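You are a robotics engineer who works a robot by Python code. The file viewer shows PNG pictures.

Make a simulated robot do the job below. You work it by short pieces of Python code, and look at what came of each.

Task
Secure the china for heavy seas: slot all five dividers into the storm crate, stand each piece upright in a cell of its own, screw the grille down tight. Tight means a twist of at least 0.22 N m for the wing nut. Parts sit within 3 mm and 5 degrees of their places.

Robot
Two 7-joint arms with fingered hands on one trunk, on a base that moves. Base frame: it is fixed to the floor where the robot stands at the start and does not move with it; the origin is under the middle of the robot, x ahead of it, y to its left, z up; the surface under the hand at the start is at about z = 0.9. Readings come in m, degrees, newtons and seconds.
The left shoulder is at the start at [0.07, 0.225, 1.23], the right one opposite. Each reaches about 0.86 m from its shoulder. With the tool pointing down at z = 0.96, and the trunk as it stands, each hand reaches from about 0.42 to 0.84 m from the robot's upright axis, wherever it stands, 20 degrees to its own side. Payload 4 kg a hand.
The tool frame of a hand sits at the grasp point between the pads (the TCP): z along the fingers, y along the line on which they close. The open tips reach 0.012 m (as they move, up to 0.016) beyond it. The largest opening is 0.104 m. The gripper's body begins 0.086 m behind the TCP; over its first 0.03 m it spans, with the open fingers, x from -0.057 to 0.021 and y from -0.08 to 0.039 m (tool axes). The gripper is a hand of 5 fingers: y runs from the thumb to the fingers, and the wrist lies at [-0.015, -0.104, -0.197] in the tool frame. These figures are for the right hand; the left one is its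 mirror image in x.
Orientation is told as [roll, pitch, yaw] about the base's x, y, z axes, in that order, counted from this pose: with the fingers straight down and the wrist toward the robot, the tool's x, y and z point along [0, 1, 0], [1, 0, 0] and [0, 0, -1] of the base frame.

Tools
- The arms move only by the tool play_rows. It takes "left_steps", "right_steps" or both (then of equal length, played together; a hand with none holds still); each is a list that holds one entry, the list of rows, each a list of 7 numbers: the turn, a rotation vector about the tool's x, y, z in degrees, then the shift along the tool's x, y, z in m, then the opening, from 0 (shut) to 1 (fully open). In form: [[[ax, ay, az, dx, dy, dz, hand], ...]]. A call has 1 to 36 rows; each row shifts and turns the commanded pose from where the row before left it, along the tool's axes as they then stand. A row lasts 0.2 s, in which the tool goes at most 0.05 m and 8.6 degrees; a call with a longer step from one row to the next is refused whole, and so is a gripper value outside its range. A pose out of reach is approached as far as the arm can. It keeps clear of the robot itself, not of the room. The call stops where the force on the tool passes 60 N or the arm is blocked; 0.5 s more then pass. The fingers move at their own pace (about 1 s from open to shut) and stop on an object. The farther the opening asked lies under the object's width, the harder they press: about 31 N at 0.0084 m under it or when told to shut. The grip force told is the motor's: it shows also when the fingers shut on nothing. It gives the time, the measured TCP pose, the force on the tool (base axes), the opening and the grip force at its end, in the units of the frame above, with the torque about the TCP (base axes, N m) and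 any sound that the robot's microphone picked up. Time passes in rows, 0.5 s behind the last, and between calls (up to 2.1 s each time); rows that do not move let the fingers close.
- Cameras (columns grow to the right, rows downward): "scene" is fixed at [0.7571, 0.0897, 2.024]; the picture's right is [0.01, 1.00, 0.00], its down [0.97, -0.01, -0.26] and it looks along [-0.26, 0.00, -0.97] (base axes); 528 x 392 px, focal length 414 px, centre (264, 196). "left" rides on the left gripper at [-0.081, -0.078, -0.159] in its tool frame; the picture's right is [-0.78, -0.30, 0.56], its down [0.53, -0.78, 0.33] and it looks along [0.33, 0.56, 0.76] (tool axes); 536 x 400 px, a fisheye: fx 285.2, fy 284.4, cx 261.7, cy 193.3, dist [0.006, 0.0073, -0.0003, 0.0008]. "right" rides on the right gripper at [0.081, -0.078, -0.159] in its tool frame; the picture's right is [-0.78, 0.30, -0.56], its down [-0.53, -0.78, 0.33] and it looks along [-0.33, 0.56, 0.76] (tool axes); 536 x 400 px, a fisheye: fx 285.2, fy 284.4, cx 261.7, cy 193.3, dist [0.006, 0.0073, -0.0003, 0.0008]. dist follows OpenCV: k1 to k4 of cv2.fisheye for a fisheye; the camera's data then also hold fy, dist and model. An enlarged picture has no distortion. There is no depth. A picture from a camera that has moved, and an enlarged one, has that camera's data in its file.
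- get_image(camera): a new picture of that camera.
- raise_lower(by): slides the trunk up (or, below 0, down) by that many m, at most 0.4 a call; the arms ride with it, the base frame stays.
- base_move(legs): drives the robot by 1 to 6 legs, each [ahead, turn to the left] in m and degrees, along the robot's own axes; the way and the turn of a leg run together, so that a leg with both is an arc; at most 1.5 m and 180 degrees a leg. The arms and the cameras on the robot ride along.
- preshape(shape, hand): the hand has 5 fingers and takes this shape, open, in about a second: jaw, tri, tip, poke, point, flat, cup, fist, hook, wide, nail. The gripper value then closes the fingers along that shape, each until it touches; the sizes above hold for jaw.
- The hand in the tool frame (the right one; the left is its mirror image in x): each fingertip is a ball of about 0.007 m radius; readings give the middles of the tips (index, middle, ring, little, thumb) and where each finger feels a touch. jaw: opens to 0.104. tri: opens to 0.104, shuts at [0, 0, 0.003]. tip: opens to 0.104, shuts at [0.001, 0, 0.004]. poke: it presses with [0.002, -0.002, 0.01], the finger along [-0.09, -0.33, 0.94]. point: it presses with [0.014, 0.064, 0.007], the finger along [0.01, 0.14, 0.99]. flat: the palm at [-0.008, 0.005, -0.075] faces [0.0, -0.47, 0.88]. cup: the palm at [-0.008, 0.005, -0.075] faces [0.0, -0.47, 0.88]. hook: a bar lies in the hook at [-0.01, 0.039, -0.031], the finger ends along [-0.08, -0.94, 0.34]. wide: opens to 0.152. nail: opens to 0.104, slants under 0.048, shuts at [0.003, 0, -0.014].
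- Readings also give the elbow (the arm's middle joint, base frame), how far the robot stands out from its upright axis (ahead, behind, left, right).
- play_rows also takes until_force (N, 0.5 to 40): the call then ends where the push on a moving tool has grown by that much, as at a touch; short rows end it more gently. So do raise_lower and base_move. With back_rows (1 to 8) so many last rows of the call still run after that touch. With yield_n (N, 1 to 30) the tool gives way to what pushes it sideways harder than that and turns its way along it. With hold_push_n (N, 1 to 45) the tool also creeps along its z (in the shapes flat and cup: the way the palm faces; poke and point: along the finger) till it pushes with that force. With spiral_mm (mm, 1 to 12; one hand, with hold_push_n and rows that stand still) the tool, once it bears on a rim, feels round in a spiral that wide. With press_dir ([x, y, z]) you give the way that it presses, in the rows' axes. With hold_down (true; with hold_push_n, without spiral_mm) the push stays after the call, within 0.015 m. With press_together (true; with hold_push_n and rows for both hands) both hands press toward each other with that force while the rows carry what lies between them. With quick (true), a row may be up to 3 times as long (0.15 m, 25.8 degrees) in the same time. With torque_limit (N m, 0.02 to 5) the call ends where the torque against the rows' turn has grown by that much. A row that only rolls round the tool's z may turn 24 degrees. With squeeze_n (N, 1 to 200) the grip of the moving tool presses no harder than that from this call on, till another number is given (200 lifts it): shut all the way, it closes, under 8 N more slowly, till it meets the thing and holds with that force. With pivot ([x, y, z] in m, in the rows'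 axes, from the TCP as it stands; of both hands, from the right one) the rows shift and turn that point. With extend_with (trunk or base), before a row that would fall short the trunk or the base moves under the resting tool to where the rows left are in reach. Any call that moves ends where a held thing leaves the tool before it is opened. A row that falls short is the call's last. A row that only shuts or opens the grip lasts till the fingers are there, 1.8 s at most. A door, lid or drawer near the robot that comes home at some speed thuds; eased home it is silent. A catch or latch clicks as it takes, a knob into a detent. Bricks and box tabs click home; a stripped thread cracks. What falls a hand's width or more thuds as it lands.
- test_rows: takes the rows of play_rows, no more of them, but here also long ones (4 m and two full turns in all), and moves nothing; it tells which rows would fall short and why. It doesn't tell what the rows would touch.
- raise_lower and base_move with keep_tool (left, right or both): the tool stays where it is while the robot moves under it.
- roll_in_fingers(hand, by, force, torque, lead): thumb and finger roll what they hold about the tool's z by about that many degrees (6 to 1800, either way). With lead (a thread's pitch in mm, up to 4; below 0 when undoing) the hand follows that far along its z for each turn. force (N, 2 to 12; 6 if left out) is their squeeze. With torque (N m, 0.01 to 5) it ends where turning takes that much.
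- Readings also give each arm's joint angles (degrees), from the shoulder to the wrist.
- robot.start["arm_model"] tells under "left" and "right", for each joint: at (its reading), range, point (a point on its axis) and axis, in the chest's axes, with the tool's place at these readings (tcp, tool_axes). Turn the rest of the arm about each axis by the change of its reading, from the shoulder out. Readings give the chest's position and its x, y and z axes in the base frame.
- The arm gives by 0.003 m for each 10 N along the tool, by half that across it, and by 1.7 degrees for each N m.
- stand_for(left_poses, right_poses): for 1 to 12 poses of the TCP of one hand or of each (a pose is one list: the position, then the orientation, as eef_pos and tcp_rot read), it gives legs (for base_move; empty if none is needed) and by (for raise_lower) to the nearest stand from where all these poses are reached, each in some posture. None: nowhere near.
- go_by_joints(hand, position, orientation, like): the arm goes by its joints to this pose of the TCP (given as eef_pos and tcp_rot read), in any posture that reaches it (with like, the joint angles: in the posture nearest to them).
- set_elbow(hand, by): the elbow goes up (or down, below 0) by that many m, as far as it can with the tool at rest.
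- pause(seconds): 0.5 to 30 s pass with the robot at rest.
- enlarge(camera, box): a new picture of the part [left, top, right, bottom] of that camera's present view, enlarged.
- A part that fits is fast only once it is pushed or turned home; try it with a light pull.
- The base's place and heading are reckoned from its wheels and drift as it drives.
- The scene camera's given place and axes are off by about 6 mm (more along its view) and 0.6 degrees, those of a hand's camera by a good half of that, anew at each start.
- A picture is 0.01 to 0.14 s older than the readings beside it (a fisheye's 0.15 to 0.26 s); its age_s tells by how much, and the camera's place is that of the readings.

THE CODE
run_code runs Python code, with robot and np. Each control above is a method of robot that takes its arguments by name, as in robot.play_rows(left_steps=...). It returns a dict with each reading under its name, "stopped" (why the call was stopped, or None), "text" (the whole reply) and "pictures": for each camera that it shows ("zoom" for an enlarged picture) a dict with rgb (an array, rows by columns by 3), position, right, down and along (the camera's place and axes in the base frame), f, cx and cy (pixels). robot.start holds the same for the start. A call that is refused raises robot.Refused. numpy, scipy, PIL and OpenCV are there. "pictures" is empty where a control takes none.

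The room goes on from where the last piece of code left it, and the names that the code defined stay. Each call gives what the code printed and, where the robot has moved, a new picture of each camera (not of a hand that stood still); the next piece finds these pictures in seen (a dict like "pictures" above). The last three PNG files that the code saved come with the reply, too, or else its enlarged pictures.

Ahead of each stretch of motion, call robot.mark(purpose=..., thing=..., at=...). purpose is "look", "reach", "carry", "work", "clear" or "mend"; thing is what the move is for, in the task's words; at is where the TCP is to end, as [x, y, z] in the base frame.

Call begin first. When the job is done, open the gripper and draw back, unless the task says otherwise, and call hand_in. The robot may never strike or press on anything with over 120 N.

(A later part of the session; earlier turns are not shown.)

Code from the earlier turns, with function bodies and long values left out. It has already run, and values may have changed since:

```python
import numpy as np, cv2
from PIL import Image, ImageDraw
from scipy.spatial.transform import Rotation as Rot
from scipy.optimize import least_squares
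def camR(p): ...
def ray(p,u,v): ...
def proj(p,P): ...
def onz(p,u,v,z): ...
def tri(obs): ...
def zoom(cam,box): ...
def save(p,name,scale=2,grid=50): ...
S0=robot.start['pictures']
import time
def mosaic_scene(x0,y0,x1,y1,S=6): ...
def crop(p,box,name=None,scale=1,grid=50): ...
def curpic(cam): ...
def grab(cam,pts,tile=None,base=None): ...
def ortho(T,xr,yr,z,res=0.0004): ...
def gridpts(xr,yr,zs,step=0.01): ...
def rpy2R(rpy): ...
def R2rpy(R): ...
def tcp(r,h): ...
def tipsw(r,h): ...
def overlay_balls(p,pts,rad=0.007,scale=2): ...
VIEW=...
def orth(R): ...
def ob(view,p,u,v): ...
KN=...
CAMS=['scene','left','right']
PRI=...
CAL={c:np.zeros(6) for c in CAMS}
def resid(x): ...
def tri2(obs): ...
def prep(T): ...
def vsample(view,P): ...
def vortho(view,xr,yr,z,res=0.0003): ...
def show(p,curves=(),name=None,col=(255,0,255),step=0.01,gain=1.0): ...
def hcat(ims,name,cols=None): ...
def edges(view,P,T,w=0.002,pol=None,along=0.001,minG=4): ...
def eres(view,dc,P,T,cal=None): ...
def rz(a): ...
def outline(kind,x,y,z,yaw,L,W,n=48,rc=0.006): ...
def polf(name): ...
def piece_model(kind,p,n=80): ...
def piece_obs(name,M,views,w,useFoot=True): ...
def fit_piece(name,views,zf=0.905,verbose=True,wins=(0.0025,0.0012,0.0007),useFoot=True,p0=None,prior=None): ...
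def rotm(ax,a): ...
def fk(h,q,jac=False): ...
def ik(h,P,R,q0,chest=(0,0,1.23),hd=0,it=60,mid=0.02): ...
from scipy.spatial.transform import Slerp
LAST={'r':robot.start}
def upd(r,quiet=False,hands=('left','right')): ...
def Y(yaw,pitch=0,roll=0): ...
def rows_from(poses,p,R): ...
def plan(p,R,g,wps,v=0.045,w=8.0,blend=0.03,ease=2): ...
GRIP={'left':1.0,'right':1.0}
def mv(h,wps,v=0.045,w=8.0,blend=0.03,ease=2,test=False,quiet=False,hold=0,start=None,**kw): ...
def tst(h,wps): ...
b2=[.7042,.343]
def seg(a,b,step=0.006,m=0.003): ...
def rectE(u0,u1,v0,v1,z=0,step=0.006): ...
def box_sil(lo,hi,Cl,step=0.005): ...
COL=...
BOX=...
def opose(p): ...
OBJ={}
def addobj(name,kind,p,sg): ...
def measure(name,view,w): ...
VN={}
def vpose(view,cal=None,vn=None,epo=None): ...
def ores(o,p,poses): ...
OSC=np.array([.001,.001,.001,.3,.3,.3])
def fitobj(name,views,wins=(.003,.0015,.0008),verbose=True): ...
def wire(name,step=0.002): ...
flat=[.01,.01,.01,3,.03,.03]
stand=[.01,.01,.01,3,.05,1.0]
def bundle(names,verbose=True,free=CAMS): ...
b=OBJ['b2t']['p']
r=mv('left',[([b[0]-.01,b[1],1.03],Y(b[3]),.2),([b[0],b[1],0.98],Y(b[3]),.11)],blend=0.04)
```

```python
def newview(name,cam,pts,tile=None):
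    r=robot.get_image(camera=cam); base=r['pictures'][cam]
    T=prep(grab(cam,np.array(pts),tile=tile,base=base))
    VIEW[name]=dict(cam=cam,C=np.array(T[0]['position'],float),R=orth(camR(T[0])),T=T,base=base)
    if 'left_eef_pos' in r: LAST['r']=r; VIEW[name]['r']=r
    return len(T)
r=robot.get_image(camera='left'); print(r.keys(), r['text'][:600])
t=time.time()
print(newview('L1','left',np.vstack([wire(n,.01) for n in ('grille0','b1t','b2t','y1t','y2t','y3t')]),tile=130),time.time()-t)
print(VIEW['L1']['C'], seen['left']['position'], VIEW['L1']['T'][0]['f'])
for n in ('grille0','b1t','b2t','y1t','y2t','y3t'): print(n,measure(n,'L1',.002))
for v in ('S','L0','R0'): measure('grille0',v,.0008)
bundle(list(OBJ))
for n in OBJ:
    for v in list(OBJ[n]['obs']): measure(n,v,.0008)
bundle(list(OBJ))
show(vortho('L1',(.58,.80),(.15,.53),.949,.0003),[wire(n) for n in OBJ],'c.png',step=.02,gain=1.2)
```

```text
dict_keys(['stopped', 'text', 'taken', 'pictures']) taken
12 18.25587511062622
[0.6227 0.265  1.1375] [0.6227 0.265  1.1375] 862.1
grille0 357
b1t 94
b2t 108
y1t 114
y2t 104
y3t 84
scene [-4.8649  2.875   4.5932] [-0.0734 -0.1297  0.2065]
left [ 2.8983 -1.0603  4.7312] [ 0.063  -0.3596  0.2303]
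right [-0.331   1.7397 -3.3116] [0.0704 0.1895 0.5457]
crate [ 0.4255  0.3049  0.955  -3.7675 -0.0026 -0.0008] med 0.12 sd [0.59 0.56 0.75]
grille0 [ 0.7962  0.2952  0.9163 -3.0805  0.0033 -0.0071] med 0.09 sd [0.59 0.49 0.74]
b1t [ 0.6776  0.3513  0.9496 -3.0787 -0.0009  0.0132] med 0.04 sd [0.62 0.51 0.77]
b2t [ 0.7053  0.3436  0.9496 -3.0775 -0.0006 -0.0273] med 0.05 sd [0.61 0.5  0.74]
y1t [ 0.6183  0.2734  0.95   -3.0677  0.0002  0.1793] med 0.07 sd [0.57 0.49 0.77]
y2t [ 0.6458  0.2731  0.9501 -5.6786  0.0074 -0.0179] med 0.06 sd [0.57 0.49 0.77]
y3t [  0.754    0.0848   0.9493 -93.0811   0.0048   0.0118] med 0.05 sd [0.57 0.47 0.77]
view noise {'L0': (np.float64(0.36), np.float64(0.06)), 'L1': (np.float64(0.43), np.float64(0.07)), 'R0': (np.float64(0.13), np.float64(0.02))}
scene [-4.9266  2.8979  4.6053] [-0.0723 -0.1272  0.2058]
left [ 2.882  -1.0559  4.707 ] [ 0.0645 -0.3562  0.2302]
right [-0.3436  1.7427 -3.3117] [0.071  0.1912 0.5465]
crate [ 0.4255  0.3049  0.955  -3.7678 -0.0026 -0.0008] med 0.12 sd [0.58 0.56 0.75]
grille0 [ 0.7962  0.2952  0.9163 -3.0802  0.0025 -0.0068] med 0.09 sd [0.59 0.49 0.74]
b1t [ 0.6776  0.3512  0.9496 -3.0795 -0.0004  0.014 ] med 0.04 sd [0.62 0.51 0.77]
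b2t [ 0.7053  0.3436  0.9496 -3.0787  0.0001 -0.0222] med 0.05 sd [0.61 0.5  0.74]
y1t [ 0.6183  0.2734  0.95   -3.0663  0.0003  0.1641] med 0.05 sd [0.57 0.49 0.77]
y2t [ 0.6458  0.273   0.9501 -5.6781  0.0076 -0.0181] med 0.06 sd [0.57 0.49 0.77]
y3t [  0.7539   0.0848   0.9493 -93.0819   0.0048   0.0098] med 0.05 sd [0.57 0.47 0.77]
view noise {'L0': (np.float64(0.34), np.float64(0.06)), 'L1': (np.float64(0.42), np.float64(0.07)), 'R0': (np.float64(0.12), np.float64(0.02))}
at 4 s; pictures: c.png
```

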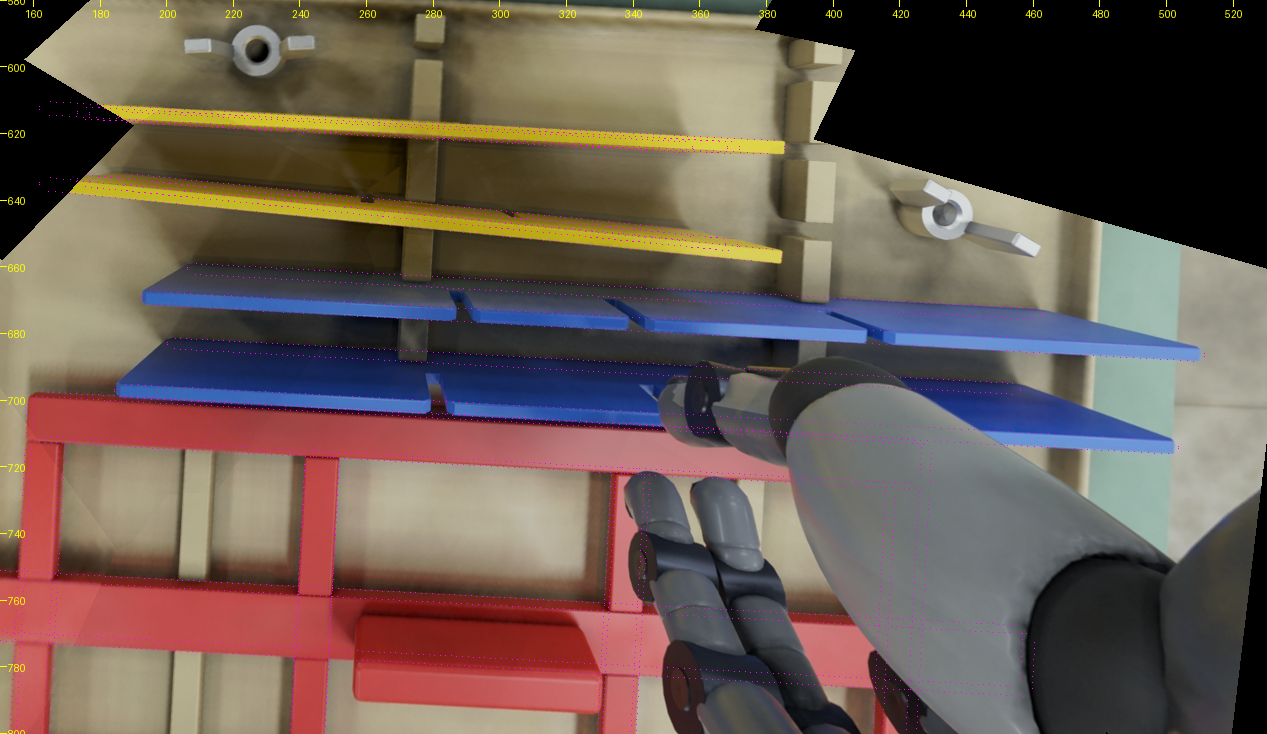

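```python
def zoomat(cam,P,half=40,base=None):
    base=base or curpic(cam); u,v=proj(base,P)[0]; H,W=base['rgb'].shape[:2]
    hh=half*(0.742 if cam=='scene' else 1)
    x=int(np.clip(u-half,0,W-2*half)); y=int(np.clip(v-hh,0,H-2*hh))
    return zoom(cam,[x,y,x+2*half,int(y+2*hh)])
def corr(p,cam):
    q=dict(p); R=orth(camR(p)); c=CAL[cam]; q['position']=np.array(p['position'])+R@c[:3]; R=R@Rot.from_rotvec(c[3:]).as_matrix()
    q['right'],q['down'],q['along']=R.T; q['cx']=p['cx']-.5; q['cy']=p['cy']-.5; return q
W=tipsw(LAST['r'],'left'); c=W[[0,1,4]].mean(0)+[0,0,.02]
print(proj(S0['right'],c))
ims=[overlay_balls(corr(zoomat(cam,c,45),cam),W,scale=1) for cam in ('right','left','scene')]
hcat(ims,'a.png')
```

```text
[[-10.394   10.1052]]
at 4 s; pictures: a.png
```

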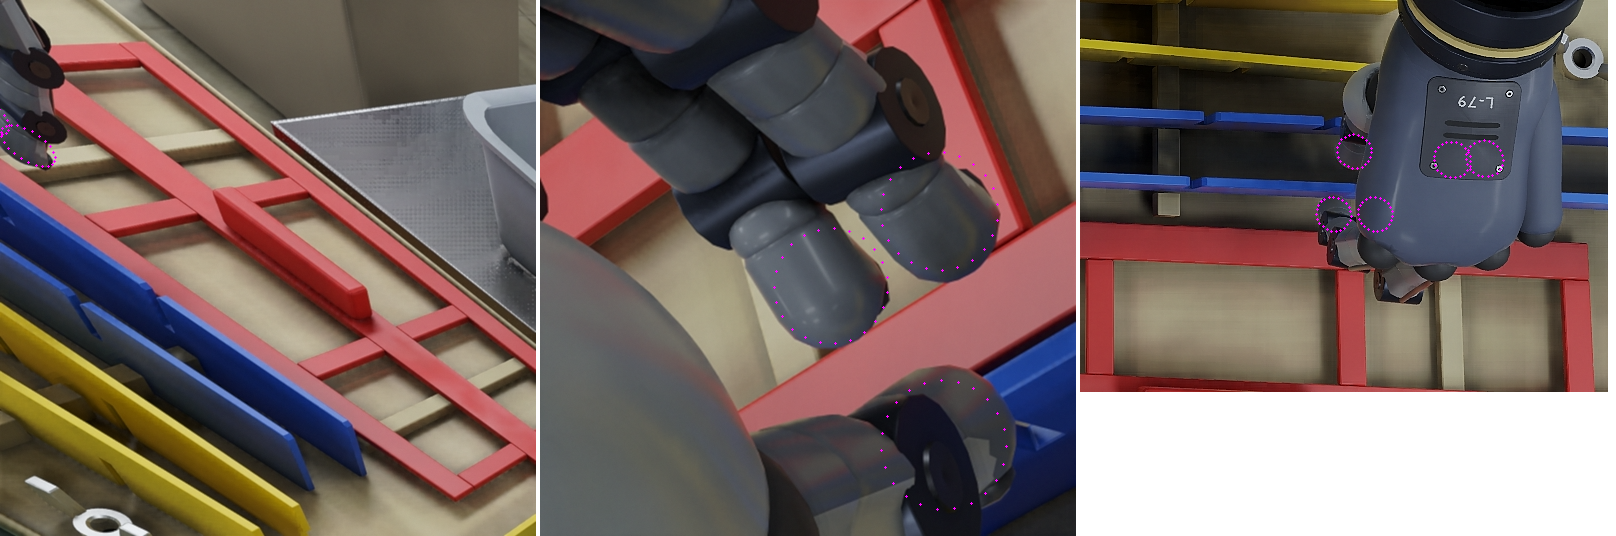

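```python
b=OBJ['b2t']['p']
r=mv('left',[([b[0]+.0003,b[1],0.9448],Y(b[3]),.11)],v=0.012,ease=1,until_force=4)
def grip(h,g,n=1,quiet=False,**kw):
    r=robot.play_rows(**{h+'_steps':[[[0,0,0,0,0,0,g]]*n]},**kw); GRIP[h]=g; return upd(r,quiet,(h,))
if r['stopped'] is None:
    r=grip('left',0,squeeze_n=25); print(r['text'])
```

```text
left pos [0.7069 0.3428 0.9448] rot [-0.3, 0.1, -3.0] F [-0.1, -0.9, 0.4] M [-0.02, -0.02, -0.03] w 0.0102 g 0.0
t 5.4 stopped None
left pos [0.7069 0.3432 0.9446] rot [-0.3, 0.1, -3.0] F [0.4, 0.5, -0.1] M [0.02, -0.01, 0.01] w 0.0001 g 25.0
t 6.3 stopped None
time: 6.3
left_eef_pos: [0.7069, 0.3432, 0.9446]
left_tcp_rot: [-0.3, 0.1, -3.0]
left_ft_force: [0.4, 0.5, -0.1]
left_mean force: [-0.38, -0.14, 0.39]
left_moment: [0.02, -0.01, 0.01]
left_width: 0.0001
left_grip_force: 25.0
left_shape: tri
left_fingertips: [[-0.0101, 0.0063, 0.0032], [0.0088, 0.0056, 0.0034], [0.0246, -0.0069, -0.0582], [0.0361, -0.0081, -0.0641], [0.0, -0.0071, 0.0033]]
left_touch: [[-0.0101, 0.0027, 0.004], [0.01, 0.0019, 0.0042], -, -, [-0.0003, -0.0021, 0.0029]]
left_joint angles: [58.4, 39.9, -46.0, 66.1, 51.6, -62.8, 12.6]
left_elbow: [0.3022, 0.4258, 1.1038]
right_eef_pos: [0.5428, -0.1596, 1.1798]
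right_tcp_rot: [0.0, 0.0, 0.0]
right_ft_force: [0.5, -0.6, -0.6]
right_mean force: [-0.2, 0.05, -0.08]
right_moment: [-0.02, 0.0, 0.0]
right_width: 0.1035
right_grip_force: 0.0
right_shape: jaw
right_fingertips: [[0.0061, 0.0582, 0.0031], [-0.0106, 0.0592, 0.0039], [-0.0288, 0.0599, 0.0003], [-0.0431, 0.0574, -0.0189], [-0.0005, -0.0593, 0.0022]]
right_joint angles: [87.4, 40.5, -59.1, 110.0, -116.8, 101.8, -121.5]
right_elbow: [0.3325, -0.4276, 1.229]
left joints allow a turn about the tool's z of: [50.0, -100.0]
trunk travel left (down, up): [-0.725, 0.215]
robot x, y, heading: [0.0024, 0.0039, 0.0]
stands out: [0.755, 0.27, 0.504, 0.502]
chest position: [-0.0005, 0.0011, 1.2294]
chest axes: [[1.0, 0.0, -0.0004], [0.0, 1.0, -0.0001], [0.0004, 0.0001, 1.0]]
at 6 s; pictures: scene, left
```

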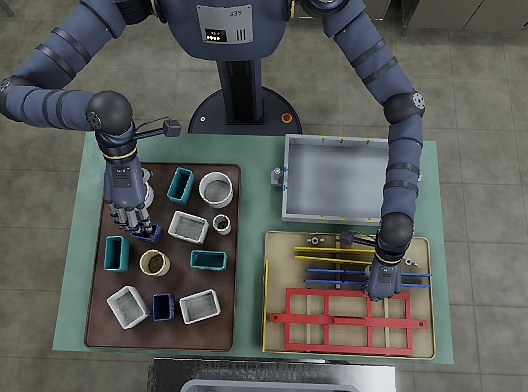

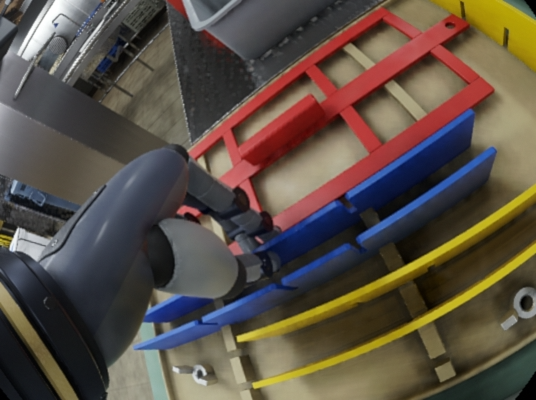

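```python
def cr(u,v,z=None):
    p=OBJ['crate']['p']; q=np.array(p[:3])+rz(p[3])@[u,v,0]
    if z is not None: q[2]=z
    return q
CY=OBJ['crate']['p'][3]
tgt=cr(.038,0,1.003); p,R=tcp(LAST['r'],'left')
robot.mark(purpose='carry',thing='far blue divider',at=[float(v) for v in cr(.038,0,.951)])
a=np.array([p[0],p[1],1.02]); e=cr(.038,0,1.02)
wps=[([p[0],p[1],1.005],R,0),(a*.9+e*.1,Y(-15),0),((a+e)/2,Y(-95),0),(e,Y(CY-180+4),0),(tgt,Y(CY-180),0)]
r=mv('left',wps,v=.03,w=8.2,blend=.012,test=True)
r=mv('left',wps,v=.03,w=8.2,blend=.012,hold=1); print(r['text'])
```

```text
27 every row is in reach
left fingertips at the last pose, as now bent (base frame): [[0.457, 0.314, 0.999], [0.455, 0.295, 0.999], [0.467, 0.279, 1.061], [0.467, 0.268, 1.067], [0.469, 0.304, 1.0]]
left pos [0.4632 0.3028 1.0037] rot [0.0, -0.1, 176.0] F [-0.1, 0.1, 0.2] M [-0.02, -0.01, 0.03] w 0.0001 g 24.8
t 12.3 stopped None
time: 12.3
left_eef_pos: [0.4632, 0.3028, 1.0037]
left_tcp_rot: [0.0, -0.1, 176.0]
left_ft_force: [-0.1, 0.1, 0.2]
left_moment: [-0.02, -0.01, 0.03]
left_width: 0.0001
left_grip_force: 24.8
left_shape: tri
left_fingertips: [[-0.0082, 0.0047, 0.0037], [0.0119, 0.0052, 0.0036], [0.0254, -0.0036, -0.0666], [0.037, -0.0054, -0.0704], [0.0019, -0.0061, 0.0022]]
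left_touch: [[-0.0079, 0.0006, 0.0048], [0.0136, 0.0026, 0.0027], -, -, [0.002, -0.0019, 0.0026]]
left_joint angles: [95.4, 46.9, -102.6, 85.0, 115.5, -112.4, -143.8]
left_elbow: [0.3068, 0.4528, 1.2459]
right_eef_pos: [0.5423, -0.1595, 1.1802]
right_tcp_rot: [0.0, 0.0, 0.0]
right_ft_force: [0.4, -0.2, -0.4]
right_moment: [-0.01, 0.0, 0.03]
right_width: 0.1035
right_grip_force: 0.0
right_shape: jaw
right_fingertips: [[0.0061, 0.0582, 0.0031], [-0.0106, 0.0592, 0.0039], [-0.0288, 0.0599, 0.0003], [-0.0431, 0.0574, -0.0189], [-0.0005, -0.0593, 0.0022]]
right_joint angles: [88.0, 40.3, -59.0, 109.6, -116.4, 102.1, -121.6]
right_elbow: [0.3319, -0.4262, 1.2264]
left joints allow a turn about the tool's z of: [40.0, -290.0]
trunk travel left (down, up): [-0.725, 0.215]
robot x, y, heading: [0.0024, 0.0039, 0.0]
stands out: [0.629, 0.27, 0.526, 0.502]
chest position: [-0.0006, 0.0016, 1.2262]
chest axes: [[1.0, 0.0, 0.0], [0.0, 1.0, -0.0001], [0.0, 0.0001, 1.0]]
at 12 s; pictures: scene, left
```

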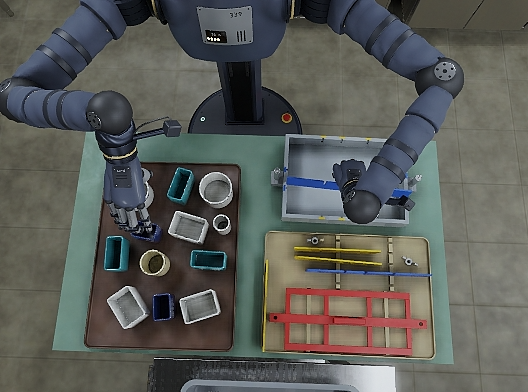

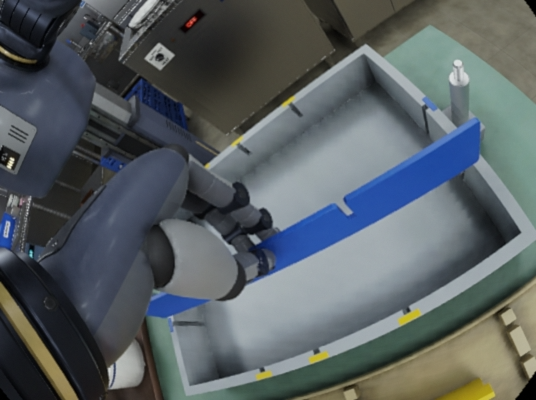

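```python
def held_init(h,kind,ztop=-0.005,name=None,flip=0):
    p,R=tcp(LAST['r'],h); yaw=R2rpy(R)[2]
    addobj(name,kind,[p[0],p[1],p[2]-ztop,yaw+flip,0,0],[.01,.01,.01,10,10,15])
cpts=gridpts((.29,.56),(.11,.50),[.954,1.0],.02)
t=time.time(); print(newview('L2','left',cpts,tile=110), newview('S2','scene',gridpts((.36,.52),(.11,.50),[.954,1.0],.01)),time.time()-t)
print(measure('crate','L2',.002),measure('crate','S2',.001))
bundle(list(OBJ)); measure('crate','L2',.0008); bundle(list(OBJ))
a=show(vortho('L2',(.36,.56),(.10,.53),1.0,.0003),[wire('crate')],step=.02,gain=1.1); b=show(vortho('S2',(.36,.56),(.10,.53),1.0,.0003),[wire('crate')],step=.02,gain=1.1); hcat([a,b],'a.png',1)
```

```text
18 4 37.613359451293945
228 132
scene [-4.9627  3.0112  4.4761] [-0.0885 -0.1593  0.1982]
left [ 3.2464 -1.6801  4.7274] [ 0.0629 -0.3591  0.2321]
right [-0.1687  1.9081 -2.7088] [0.1008 0.2053 0.5524]
crate [ 0.4259  0.3042  0.9549 -3.7454  0.0005  0.0005] med 0.11 sd [0.22 0.27 0.67]
grille0 [ 0.7966  0.2946  0.9163 -3.0666  0.0017 -0.0081] med 0.09 sd [0.24 0.37 0.69]
b1t [ 0.6779  0.3506  0.9496 -3.0667 -0.0004  0.0041] med 0.04 sd [0.25 0.36 0.72]
b2t [ 0.7056  0.343   0.9496 -3.0669  0.0007 -0.0352] med 0.06 sd [0.25 0.35 0.69]
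y1t [ 0.6187  0.2728  0.9499 -3.0516 -0.0001  0.1454] med 0.05 sd [0.24 0.3  0.71]
y2t [ 0.6462  0.2724  0.95   -5.6653  0.0074 -0.0335] med 0.06 sd [0.25 0.31 0.71]
y3t [  0.7543   0.0843   0.9493 -93.0675   0.0056  -0.0026] med 0.05 sd [0.4  0.34 0.71]
view noise {'L0': (np.float64(0.31), np.float64(0.06)), 'L1': (np.float64(0.45), np.float64(0.07)), 'L2': (np.float64(0.19), np.float64(0.04)), 'R0': (np.float64(0.17), np.float64(0.03))}
scene [-4.9322  3.0456  4.4664] [-0.0868 -0.1608  0.1994]
left [ 3.2166 -1.6827  4.7414] [ 0.0624 -0.3517  0.2317]
right [-0.1752  1.8968 -2.7136] [0.0991 0.2064 0.552 ]
crate [ 0.4259  0.3042  0.9549 -3.7464 -0.001   0.0015] med 0.10 sd [0.22 0.27 0.67]
grille0 [ 0.7966  0.2946  0.9162 -3.067   0.0007 -0.0077] med 0.09 sd [0.24 0.37 0.69]
b1t [ 0.6779  0.3506  0.9495 -3.0676 -0.0006  0.0069] med 0.04 sd [0.25 0.36 0.72]
b2t [ 0.7057  0.343   0.9496 -3.0675  0.0005 -0.0331] med 0.06 sd [0.25 0.35 0.69]
y1t [ 0.6187  0.2728  0.9499 -3.0527 -0.0001  0.147 ] med 0.06 sd [0.24 0.3  0.71]
y2t [ 0.6462  0.2724  0.95   -5.6663  0.0073 -0.0312] med 0.06 sd [0.25 0.31 0.71]
y3t [  0.7543   0.0843   0.9493 -93.0682   0.0054  -0.0049] med 0.05 sd [0.4  0.34 0.71]
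view noise {'L0': (np.float64(0.31), np.float64(0.06)), 'L1': (np.float64(0.45), np.float64(0.07)), 'L2': (np.float64(0.19), np.float64(0.04)), 'R0': (np.float64(0.17), np.float64(0.03))}
at 12 s; pictures: a.png
```

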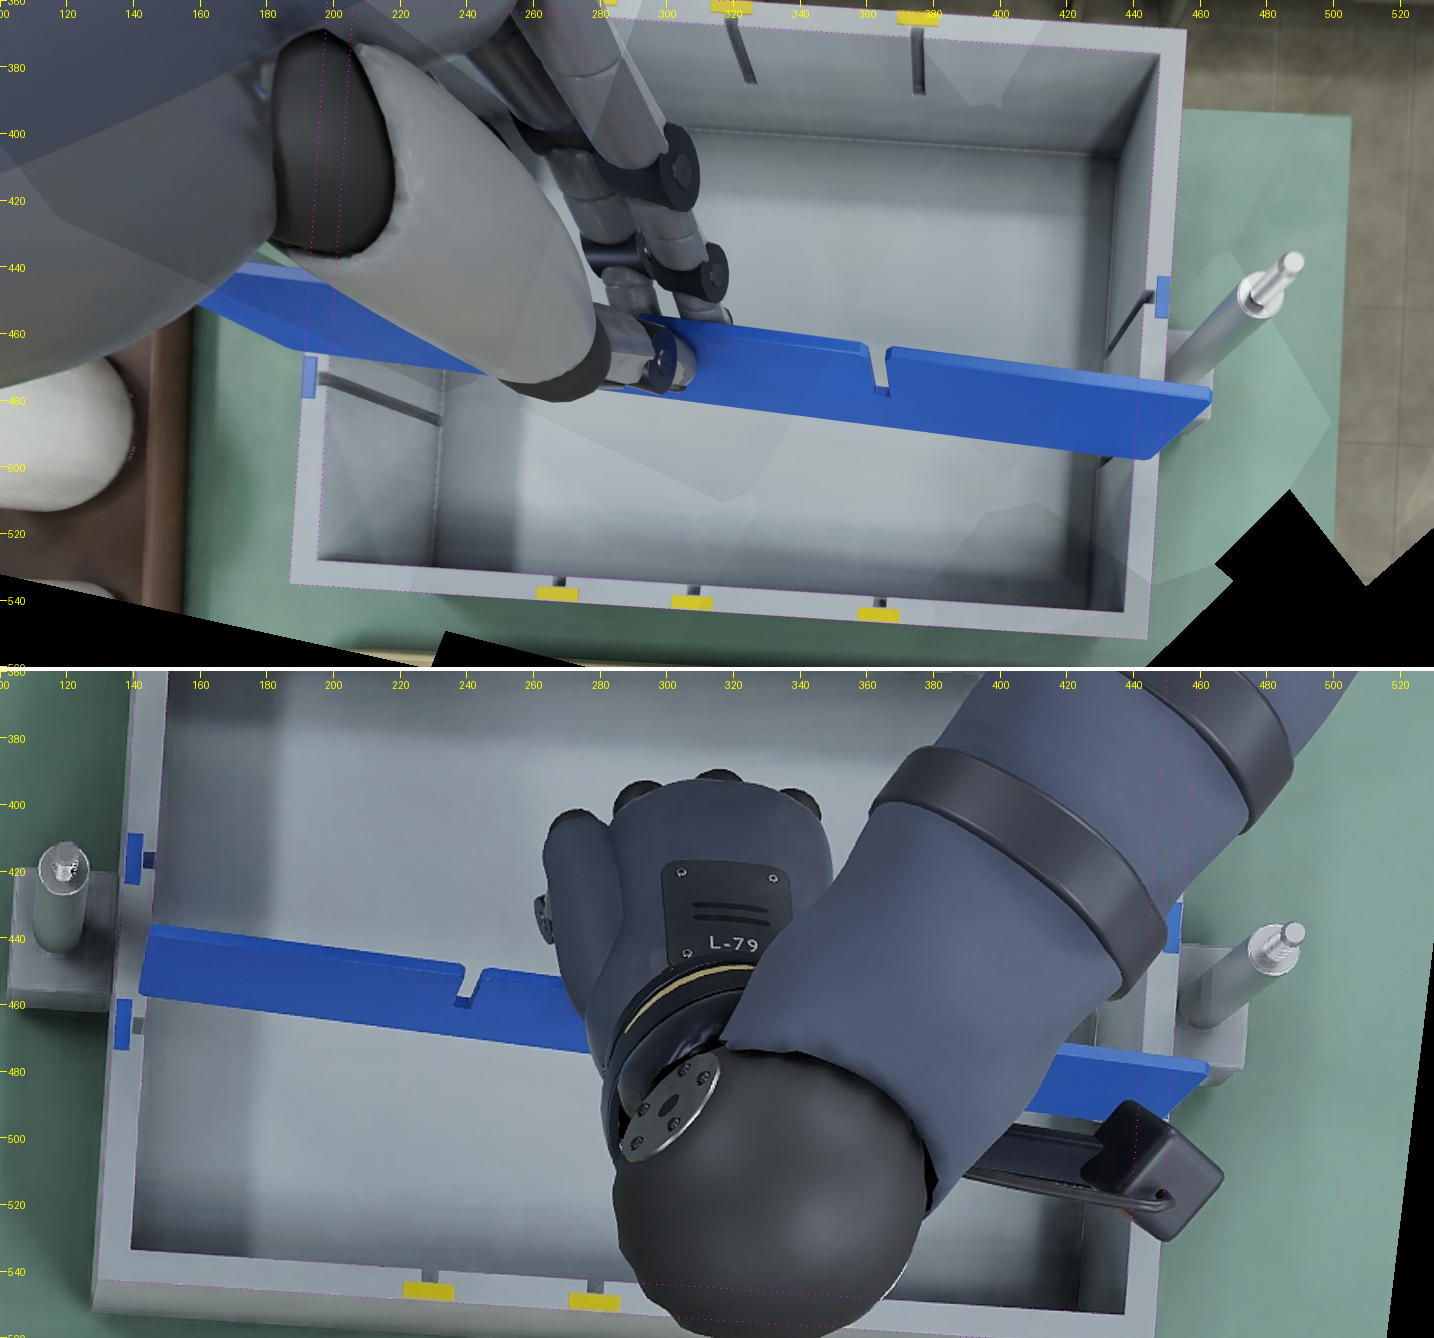

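```python
BOX['blue']=[((-.002,-.159,-.045),(.002,.159,0))]
addobj('h','blue',[.460,.3035,1.0075,-7.5,0,-7],[.01,.01,.01,10,10,15])
fitobj('h',['L2','S2'],wins=(.005,.003,.0015,.0008))
a=show(vortho('L2',(.42,.52),(.12,.49),1.0,.00025),[wire('h')],step=.02,gain=1.1); b=show(vortho('S2',(.42,.52),(.12,.49),1.0,.00025),[wire('h')],step=.02,gain=1.1); hcat([a,b],'a.png',1)
def incrate(name):
    t,R=opose(OBJ[name]['p']); tc,Rc=opose(OBJ['crate']['p']); L=BOX[OBJ[name]['kind']][0][1][1]
    for lab,q in (('end- bottom',[0,-L,-.045]),('end+ bottom',[0,L,-.045]),('end- top',[0,-L,0]),('end+ top',[0,L,0])):
        print(lab,(Rc.T@(t+R@q-tc)*1000).round(1))
incrate('h')
```

```text
h [ 0.4602  0.3018  1.0067 -7.6934  0.5428 -5.8465] n {'L2': np.int64(98), 'S2': np.int64(84)} med|r|mm 0.10
end- bottom [  28.1 -158.7    5.6]
end+ bottom [ 49.8 158.6   8.6]
end- top [  23.5 -158.8   50.3]
end+ top [ 45.2 158.5  53.4]
at 12 s; pictures: a.png
```

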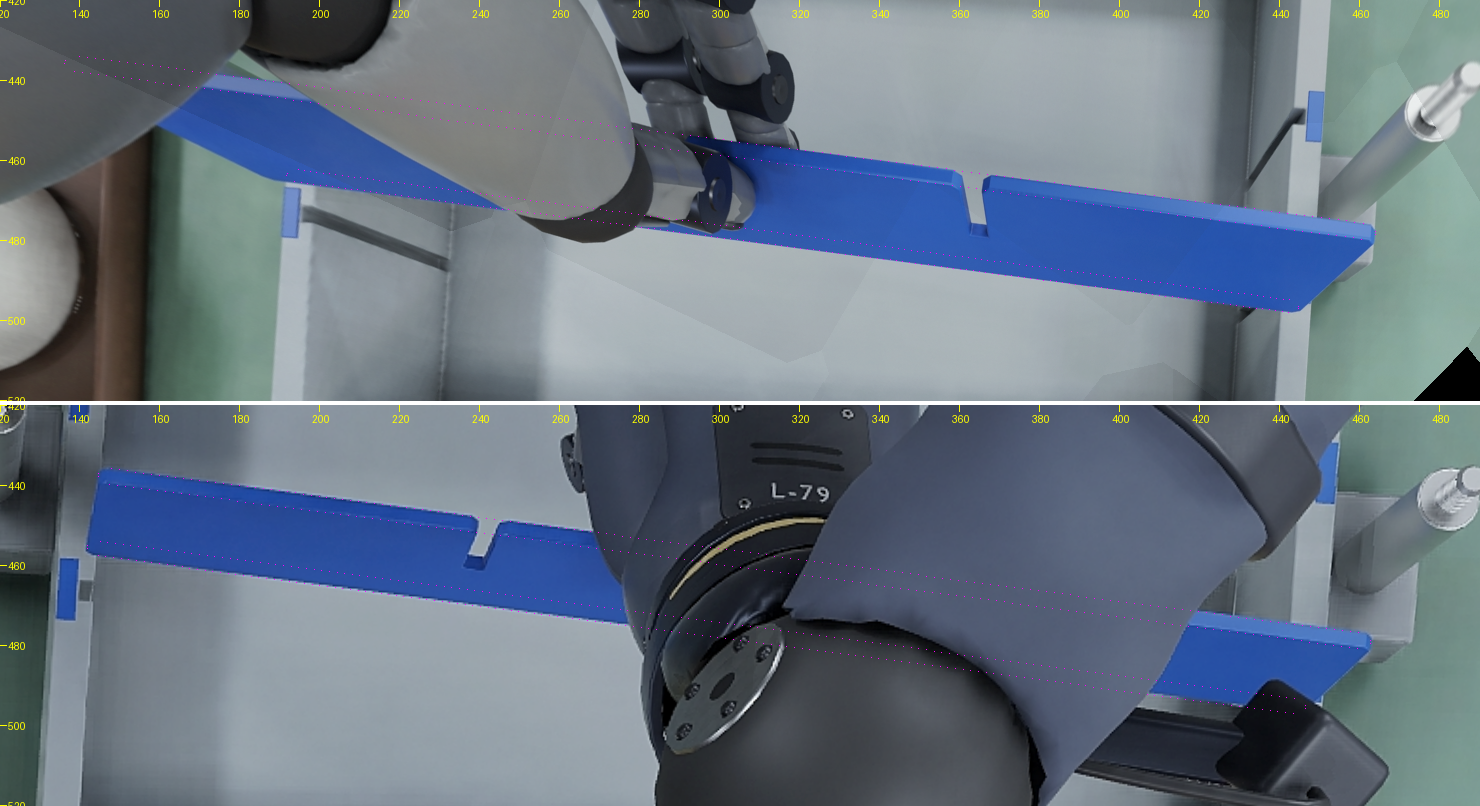

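```python
def tcp_for(h,name,t_des,R_des):
    p,R=tcp(LAST['r'],h); t,Ro=opose(OBJ[name]['p']); D=R_des@Ro.T
    return np.array(t_des)+D@(p-t), D@R
CY=OBJ['crate']['p'][3]; ZC=OBJ['crate']['p'][2]
P,Q=tcp_for('left','h',cr(.038,0,ZC+.045+.0025),rz(CY)); print(P,R2rpy(Q))
r=tst('left',[(P,Q,0),(P-[0,0,.048],Q,0)])
```

```text
[0.4664 0.3029 0.9991] [  0.1657  -5.9693 179.9382]
every row is in reach
left fingertips at the last pose, as now bent (base frame): [[0.46, 0.312, 0.947], [0.46, 0.292, 0.947], [0.476, 0.279, 1.016], [0.477, 0.267, 1.021], [0.471, 0.302, 0.947]]
at 12 s; pictures: scene
```

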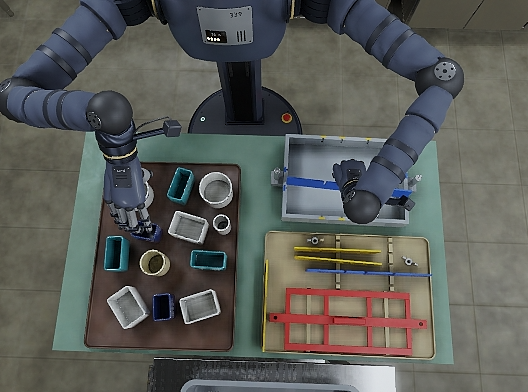

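```python
CNT={'v':2}
def remeasure(h,name='h',cams=None,pred=None,wins=(.002,.001,.0007),crate=True,tile=110,img=True):
    """new views of the held part (and the crate), fit its pose"""
    o=OBJ[name]; CNT['v']+=1; k=CNT['v']
    if pred is not None:
        t,R=pred; e=Rot.from_matrix(R).as_euler('ZYX',degrees=True); yaw=e[0]; rv=np.degrees(Rot.from_matrix(rz(-yaw)@R).as_rotvec())
        o['p']=np.r_[t,yaw,rv[:2]]; o['p0']=o['p'].copy()
    o['obs']={}; vs=[]
    for cam in cams or (h,'scene'):
        vn=cam[0].upper()+str(k); pts=wire(name,.008)
        if crate and cam!='scene': pts=np.vstack([pts,wire('crate',.01)])
        newview(vn,cam,pts,tile=tile); vs.append(vn)
        if crate and cam!='scene': fitview(vn)
    fitobj(name,vs,wins=wins); return vs
def fitview(vn,names=('crate',),wins=(.002,.0008)):
    """pin a hand view to the known static things"""
    nsg=np.array([.0004]*3+[np.radians(.07)]*3)
    for w in wins:
        for n in names: measure(n,vn,w)
        def f(x):
            ps={vn:vpose(vn,None,{vn:x*.001})}; r=[]
            for n in names:
                o=dict(OBJ[n]); o['obs']={vn:OBJ[n]['obs'][vn]}; e=ores(o,o['p'],ps)/.0003; r.append(0.5*np.sign(e)*np.sqrt(np.log1p(e*e)))
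            return np.r_[np.concatenate(r),x*.001/nsg]
        s=least_squares(f,VN.get(vn,np.zeros(6))*1000+1e-6); VN[vn]=s.x*.001
    print(vn,'view shift mm',(VIEW[vn]['R']@VN[vn][:3]*1000).round(2),'deg',np.degrees(VIEW[vn]['R']@VN[vn][3:]).round(2),'n',[len(OBJ[n]['obs'][vn][0]) for n in names])
des=(cr(.038,0,ZC+.045+.0025),rz(CY))
r=mv('left',[(P,Q,0)],v=.02,w=3,ease=1,hold=2)
vs=remeasure('left',pred=des,wins=(.003,.0015,.0007)); incrate('h')
a=show(vortho(vs[0],(.42,.52),(.12,.49),.957,.00025),[wire('h',.004)],step=.02,gain=1.1); b=show(vortho(vs[1],(.42,.52),(.12,.49),.957,.00025),[wire('h',.004)],step=.02,gain=1.1); hcat([a,b],'a.png',1)
print(r['left_fingertips'],r['left_touch'],r['left_joint angles'])
```

```text
left pos [0.4652 0.3046 0.9989] rot [0.3, -5.8, -179.8] F [0.5, 0.1, -1.0] M [-0.02, -0.06, -0.01] w 0.0001 g 24.7
t 13.6 stopped None
L3 view shift mm [-0.85 -0.1   0.42] deg [-0.03  0.06 -0.01] n [192]
h [ 0.4647  0.3027  1.0042 -3.2741 -0.9991  0.2715] n {'L3': np.int64(100), 'S3': np.int64(73)} med|r|mm 0.04
end- bottom [  39.9 -158.8    7.1]
end+ bottom [ 37.3 159.2   1.5]
end- top [  40.1 -158.    52.1]
end+ top [ 37.5 160.   46.5]
[[-0.0082, 0.0047, 0.0037], [0.0119, 0.0052, 0.0036], [0.0254, -0.0036, -0.0666], [0.037, -0.0054, -0.0704], [0.0017, -0.0069, 0.0034]] [[-0.008, 0.0002, 0.0049], [0.0129, 0.0035, 0.0032], None, None, [0.0018, -0.0017, 0.0028]] [98.1, 42.7, -111.4, 77.2, 122.9, -112.1, -145.9]
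at 14 s; pictures: scene, left, a.png
```

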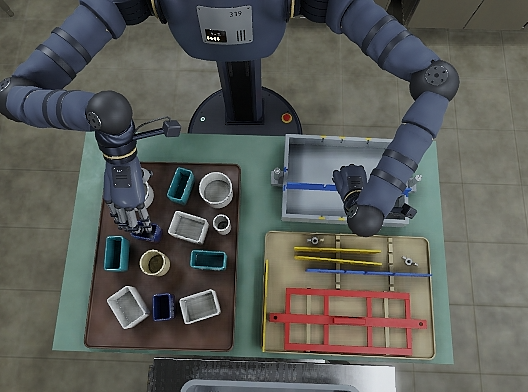

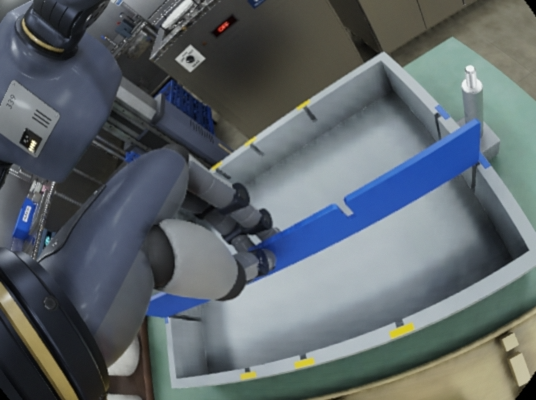

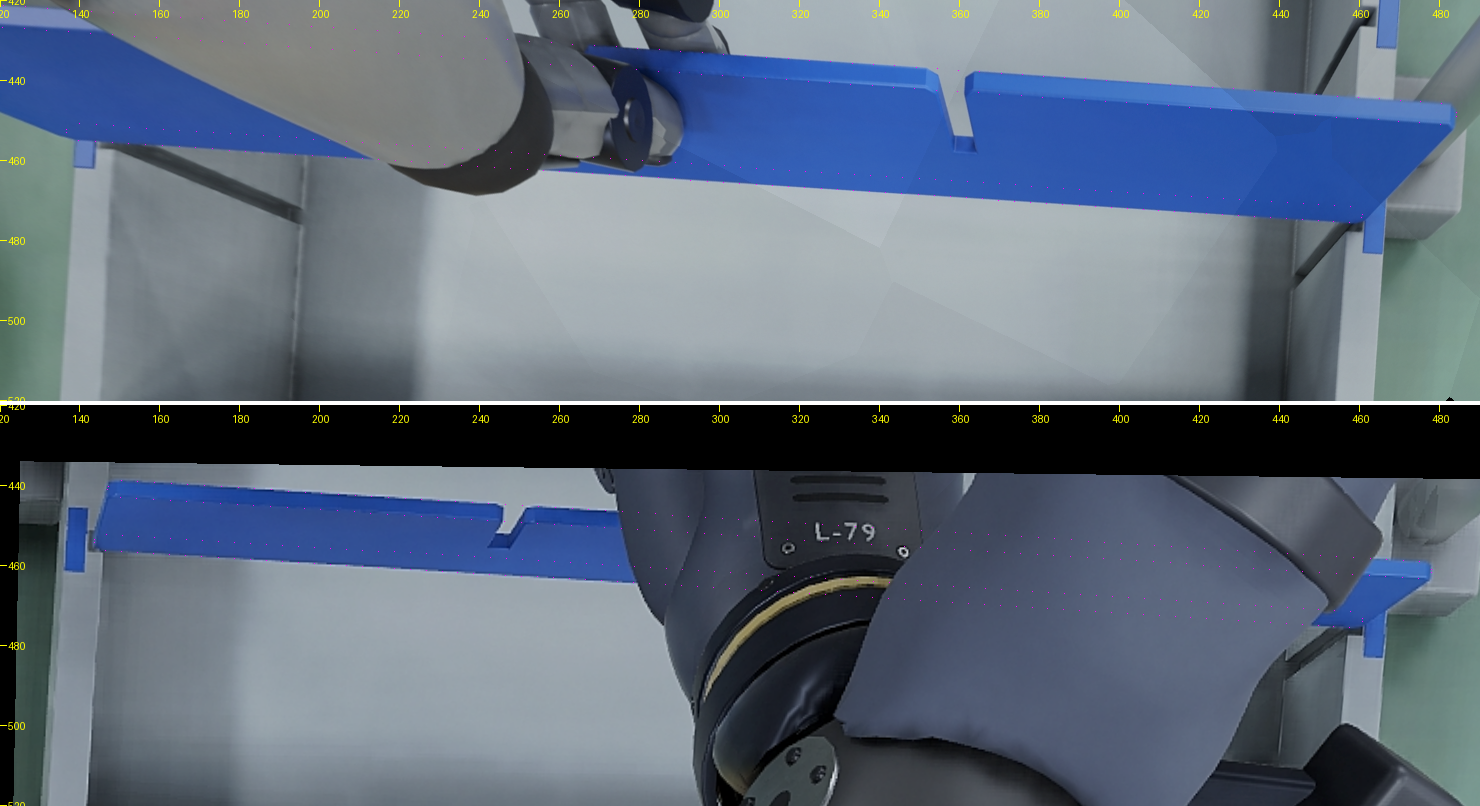

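```python
for n in ('b1t','b2t','y1t','y2t','y3t'):
    o=OBJ[n]; t,R=opose(o['p']); out=[]
    for v in list(o['obs']):
        measure(n,v,.0015); Pl,Tl,dc=o['obs'][v]
        e=eres(v,dc,Pl@R.T+t,Tl@R.T)
        for sg in (-1,1):
            m=(abs(Tl[:,2])>.9)&(Pl[:,1]*sg>0)&((Pl[:,2]>-.0225)|(o['kind']=='blue'))
            if m.sum()>2:
                C,_=vpose(v); P=Pl[m]@R.T+t; T=Tl[m]@R.T; nn=np.cross(T,P-C); nn/=np.linalg.norm(nn,axis=1)[:,None]; k=(nn@R[:,1]).mean()
                out.append((v,sg,int(m.sum()),round(float(np.median(e[m])*1000),2),round(float(k),2)))
    print(n,out)
ims=[]
for P in (cr(.038,-.158,ZC+.004),cr(.038,.158,ZC+.004)):
    for cam in ('left','scene'):
        p=zoomat(cam,P,22); ims.append(Image.fromarray(np.array(p['rgb']).astype(np.uint8)))
hcat(ims,'a.png',2)
```

```text
b1t [('S', -1, 8, 0.09, 0.69), ('S', 1, 8, -0.02, -0.22), ('L0', -1, 4, 0.24, 1.0), ('L0', 1, 8, 0.09, -0.68), ('R0', -1, 8, 0.12, 0.57), ('L1', 1, 7, -0.01, -0.18)]
b2t [('S', -1, 3, -0.09, 0.59), ('S', 1, 8, -0.06, -0.16), ('L0', -1, 8, 0.33, 1.0), ('L0', 1, 5, 0.08, -0.72), ('R0', -1, 8, 0.14, 0.63), ('L1', -1, 8, 0.08, 0.7), ('L1', 1, 8, -0.04, -0.29)]
y1t [('S', -1, 4, -0.27, 0.91), ('S', 1, 4, -0.12, -0.45), ('L0', -1, 4, -0.04, 0.98), ('L0', 1, 4, -0.05, -0.79), ('R0', -1, 4, -0.05, 0.49), ('L1', 1, 4, -0.13, -0.04)]
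y2t [('S', -1, 4, -0.29, 0.9), ('L0', -1, 4, 0.01, 0.99), ('L0', 1, 4, -0.02, -0.8), ('R0', -1, 4, -0.02, 0.51), ('L1', 1, 4, -0.02, -0.14)]
y3t [('L0', -1, 4, -0.17, 0.41), ('L0', 1, 4, 0.0, -0.23), ('R0', -1, 4, -0.12, 0.72), ('R0', 1, 4, -0.49, -0.41), ('L1', 1, 4, -0.13, -0.56)]
at 14 s; pictures: a.png
```

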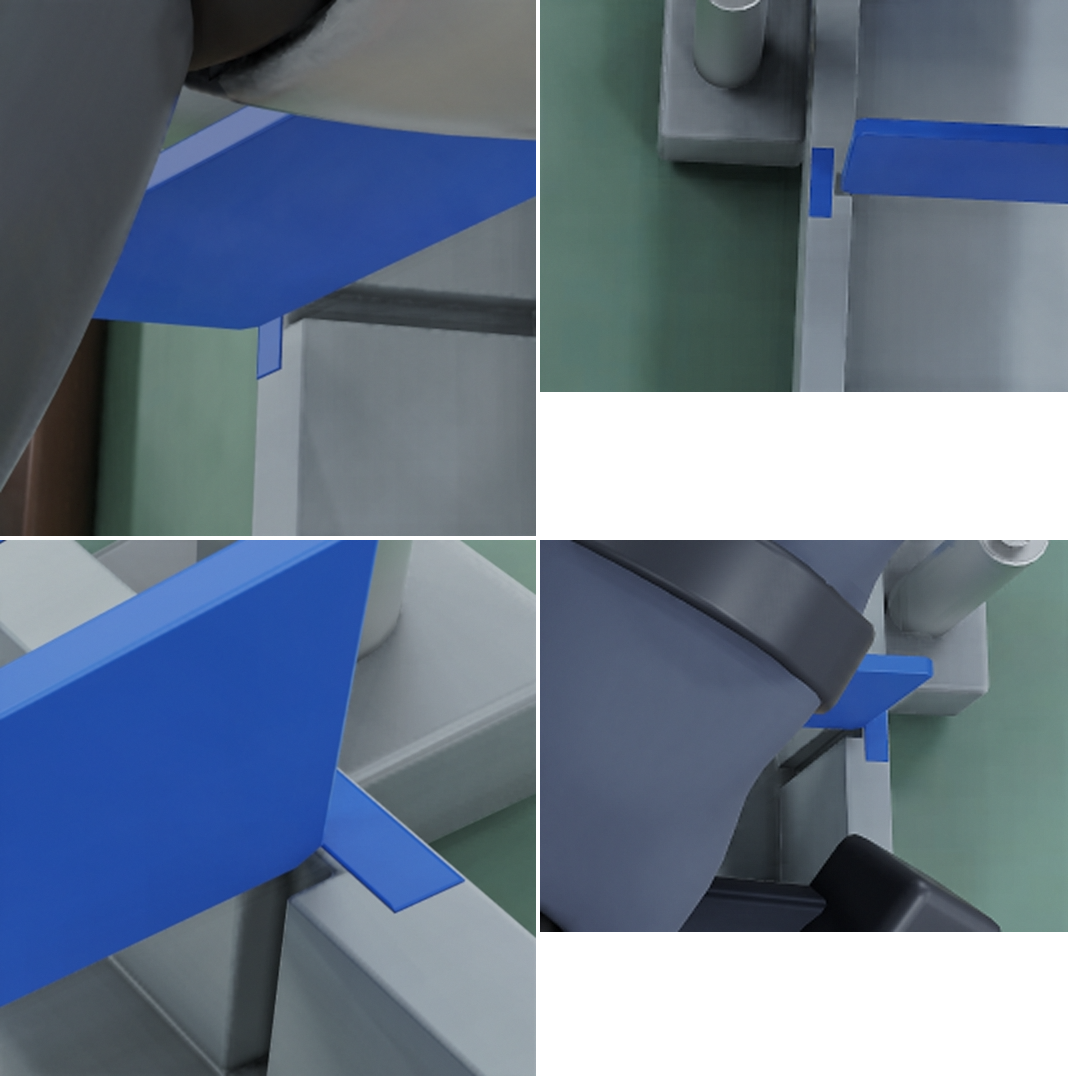

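```python
BOX['blue']=[((-.002,-.1592,-.045),(.002,.1592,0))]
fitobj('h',vs,wins=(.0007,)); incrate('h')
t,Ro=opose(OBJ['h']['p'])
Rd=rz(CY)@Rot.from_euler('x',-0.5,degrees=True).as_matrix()
des=(cr(.038,0,t[2]-.0005),Rd); P,Q=tcp_for('left','h',*des)
robot.mark(purpose='carry',thing='far blue divider',at=[float(P[0]),float(P[1]),0.951])
r=mv('left',[(P,Q,0),(P-[0,0,.004],Q,0)],v=.002,w=1,ease=0,blend=.0005,hold=2,until_force=2.5); print(r.get('left_mean force'))
vs=remeasure('left',pred=(des[0]-[0,0,.004],Rd)); incrate('h')
def ends(u,v,half=22,cams=('left','scene'),z=.002):
    ims=[]
    for P in (cr(u[0],v[0],ZC+z),cr(u[1],v[1],ZC+z)):
        for cam in cams:
            p=zoomat(cam,P,half); ims.append(Image.fromarray(np.array(p['rgb']).astype(np.uint8)))
    hcat(ims,'a.png',len(cams))
ends((.038,.038),(-.158,.158))
```

```text
h [ 0.4646  0.3028  1.004  -3.2201 -1.1083  0.2391] n {'L3': np.int64(100), 'S3': np.int64(73)} med|r|mm 0.04
end- bottom [  40.  -158.9    7.2]
end+ bottom [ 37.  159.4   1.1]
end- top [  40.2 -158.    52.2]
end+ top [ 37.2 160.3  46. ]
left pos [0.4649 0.3035 0.9952] rot [-0.2, -5.9, 179.9] F [0.0, -0.8, -0.7] M [0.0, 0.01, 0.04] w 0.0001 g 25.1
t 15.0 stopped None
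[-0.16, -1.28, -0.38]
L4 view shift mm [-1.07 -0.55 -0.08] deg [-0.05  0.08 -0.02] n [202]
h [ 0.4644  0.3025  0.9987 -4.0872 -0.5128  1.1732] n {'L4': np.int64(94), 'S4': np.int64(72)} med|r|mm 0.03
end- bottom [  36.6 -158.8    0.2]
end+ bottom [ 38.5 159.6  -2.6]
end- top [  37.6 -158.4   45.2]
end+ top [ 39.4 159.9  42.4]
at 15 s; pictures: scene, left, a.png
```

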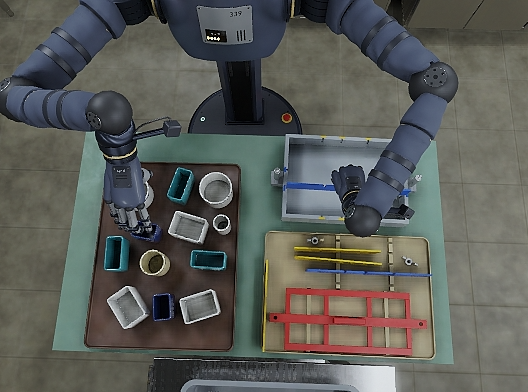

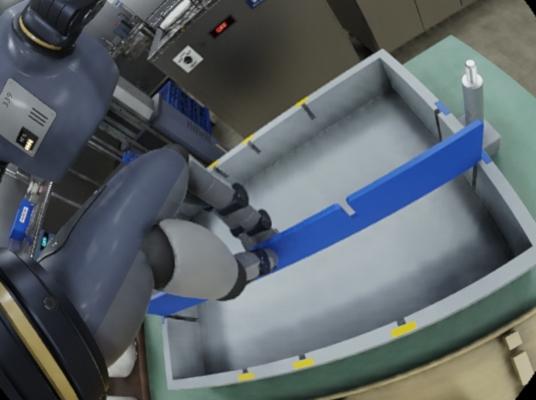

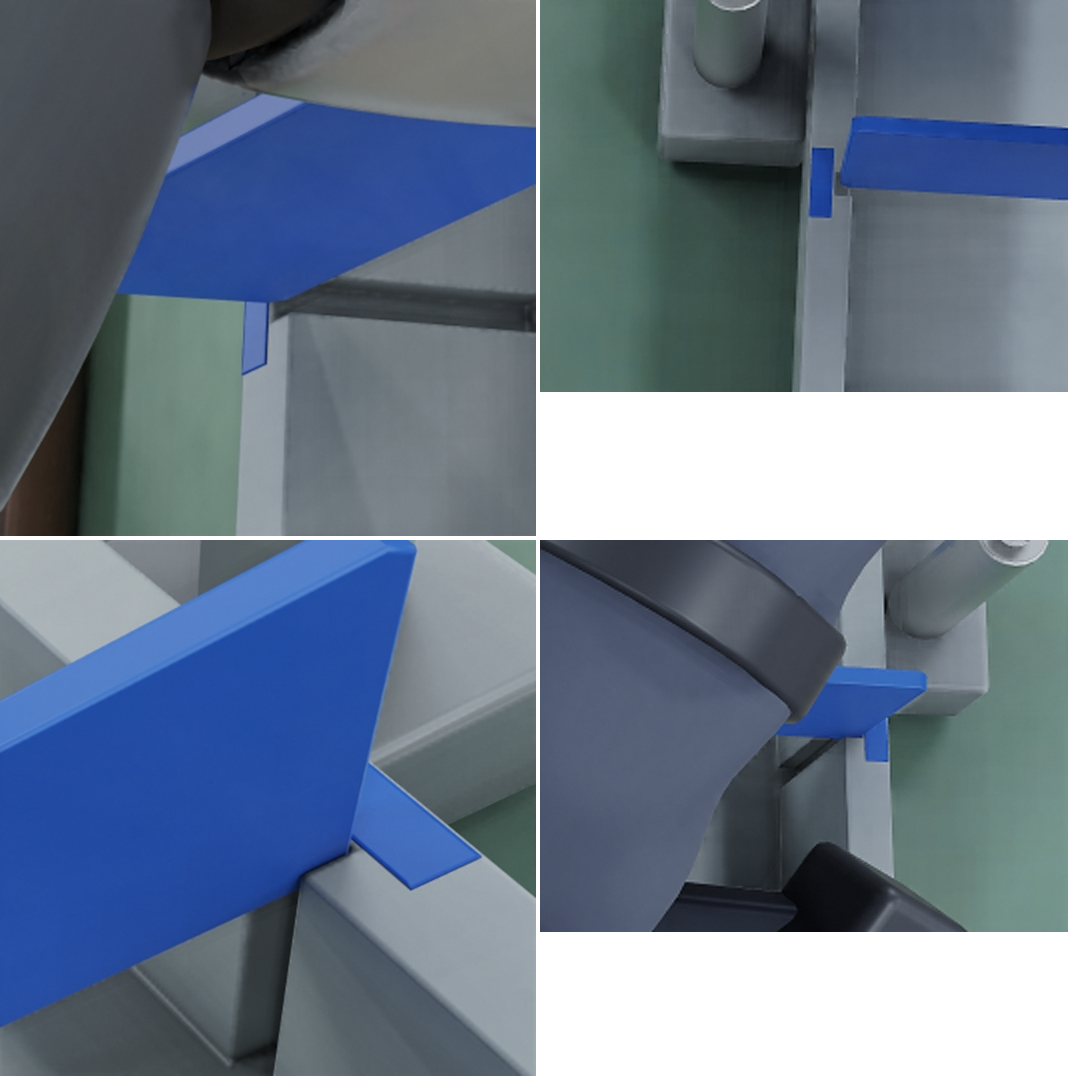

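```python
def rel(h,steps,hold=0,quiet=False,**kw):
    """steps: list of (base shift, base rotvec deg[, opening]) one per row"""
    p,R=tcp(LAST['r'],h); poses=[]; q=p.copy(); Q=R.copy(); g=GRIP[h]
    for s in steps:
        q=q+np.array(s[0],float); Q=Rot.from_rotvec(np.radians(s[1])).as_matrix()@Q
        if len(s)>2: g=s[2]
        poses.append((q,Q,g))
    rows=rows_from(poses,p,R); rows+=[[0,0,0,0,0,0,float(g)]]*hold
    r=robot.play_rows(**{h+'_steps':[rows]},**kw); GRIP[h]=g; upd(r,quiet,(h,))
    if not quiet and h+'_mean force' in r: print('mean F',r[h+'_mean force'])
    return r
Z3=[0,0,0]
r=rel('left',[([.0005,0,0],[0,0,.35]),(Z3,Z3)]+[([0,0,-.002],Z3)]*3,hold=2,until_force=2.5)
vs=remeasure('left',pred=(des[0]-[0,0,.010],Rd),wins=(.003,.0015,.0007)); incrate('h')
ends((.038,.038),(-.158,.158))
```

```text
left pos [0.4653 0.3025 0.9873] rot [-0.2, -5.7, 179.6] F [0.0, -0.4, -0.7] M [0.0, -0.02, 0.02] w 0.0001 g 25.6
t 16.8 stopped None
mean F [-0.11, 0.84, -0.64]
L5 view shift mm [-0.25 -0.11  0.22] deg [-0.03  0.01 -0.03] n [104]
h [ 0.4604  0.3035  0.9802 -4.8444  2.3117 -0.0451] n {'L5': np.int64(35), 'S5': np.int64(65)} med|r|mm 0.07
end- bottom [  31.5 -155.7  -26. ]
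end+ bottom [ 37.6 162.4 -13.2]
end- top [  31.4 -157.5   18.9]
end+ top [ 37.5 160.6  31.8]
at 17 s; pictures: scene, left, a.png
```

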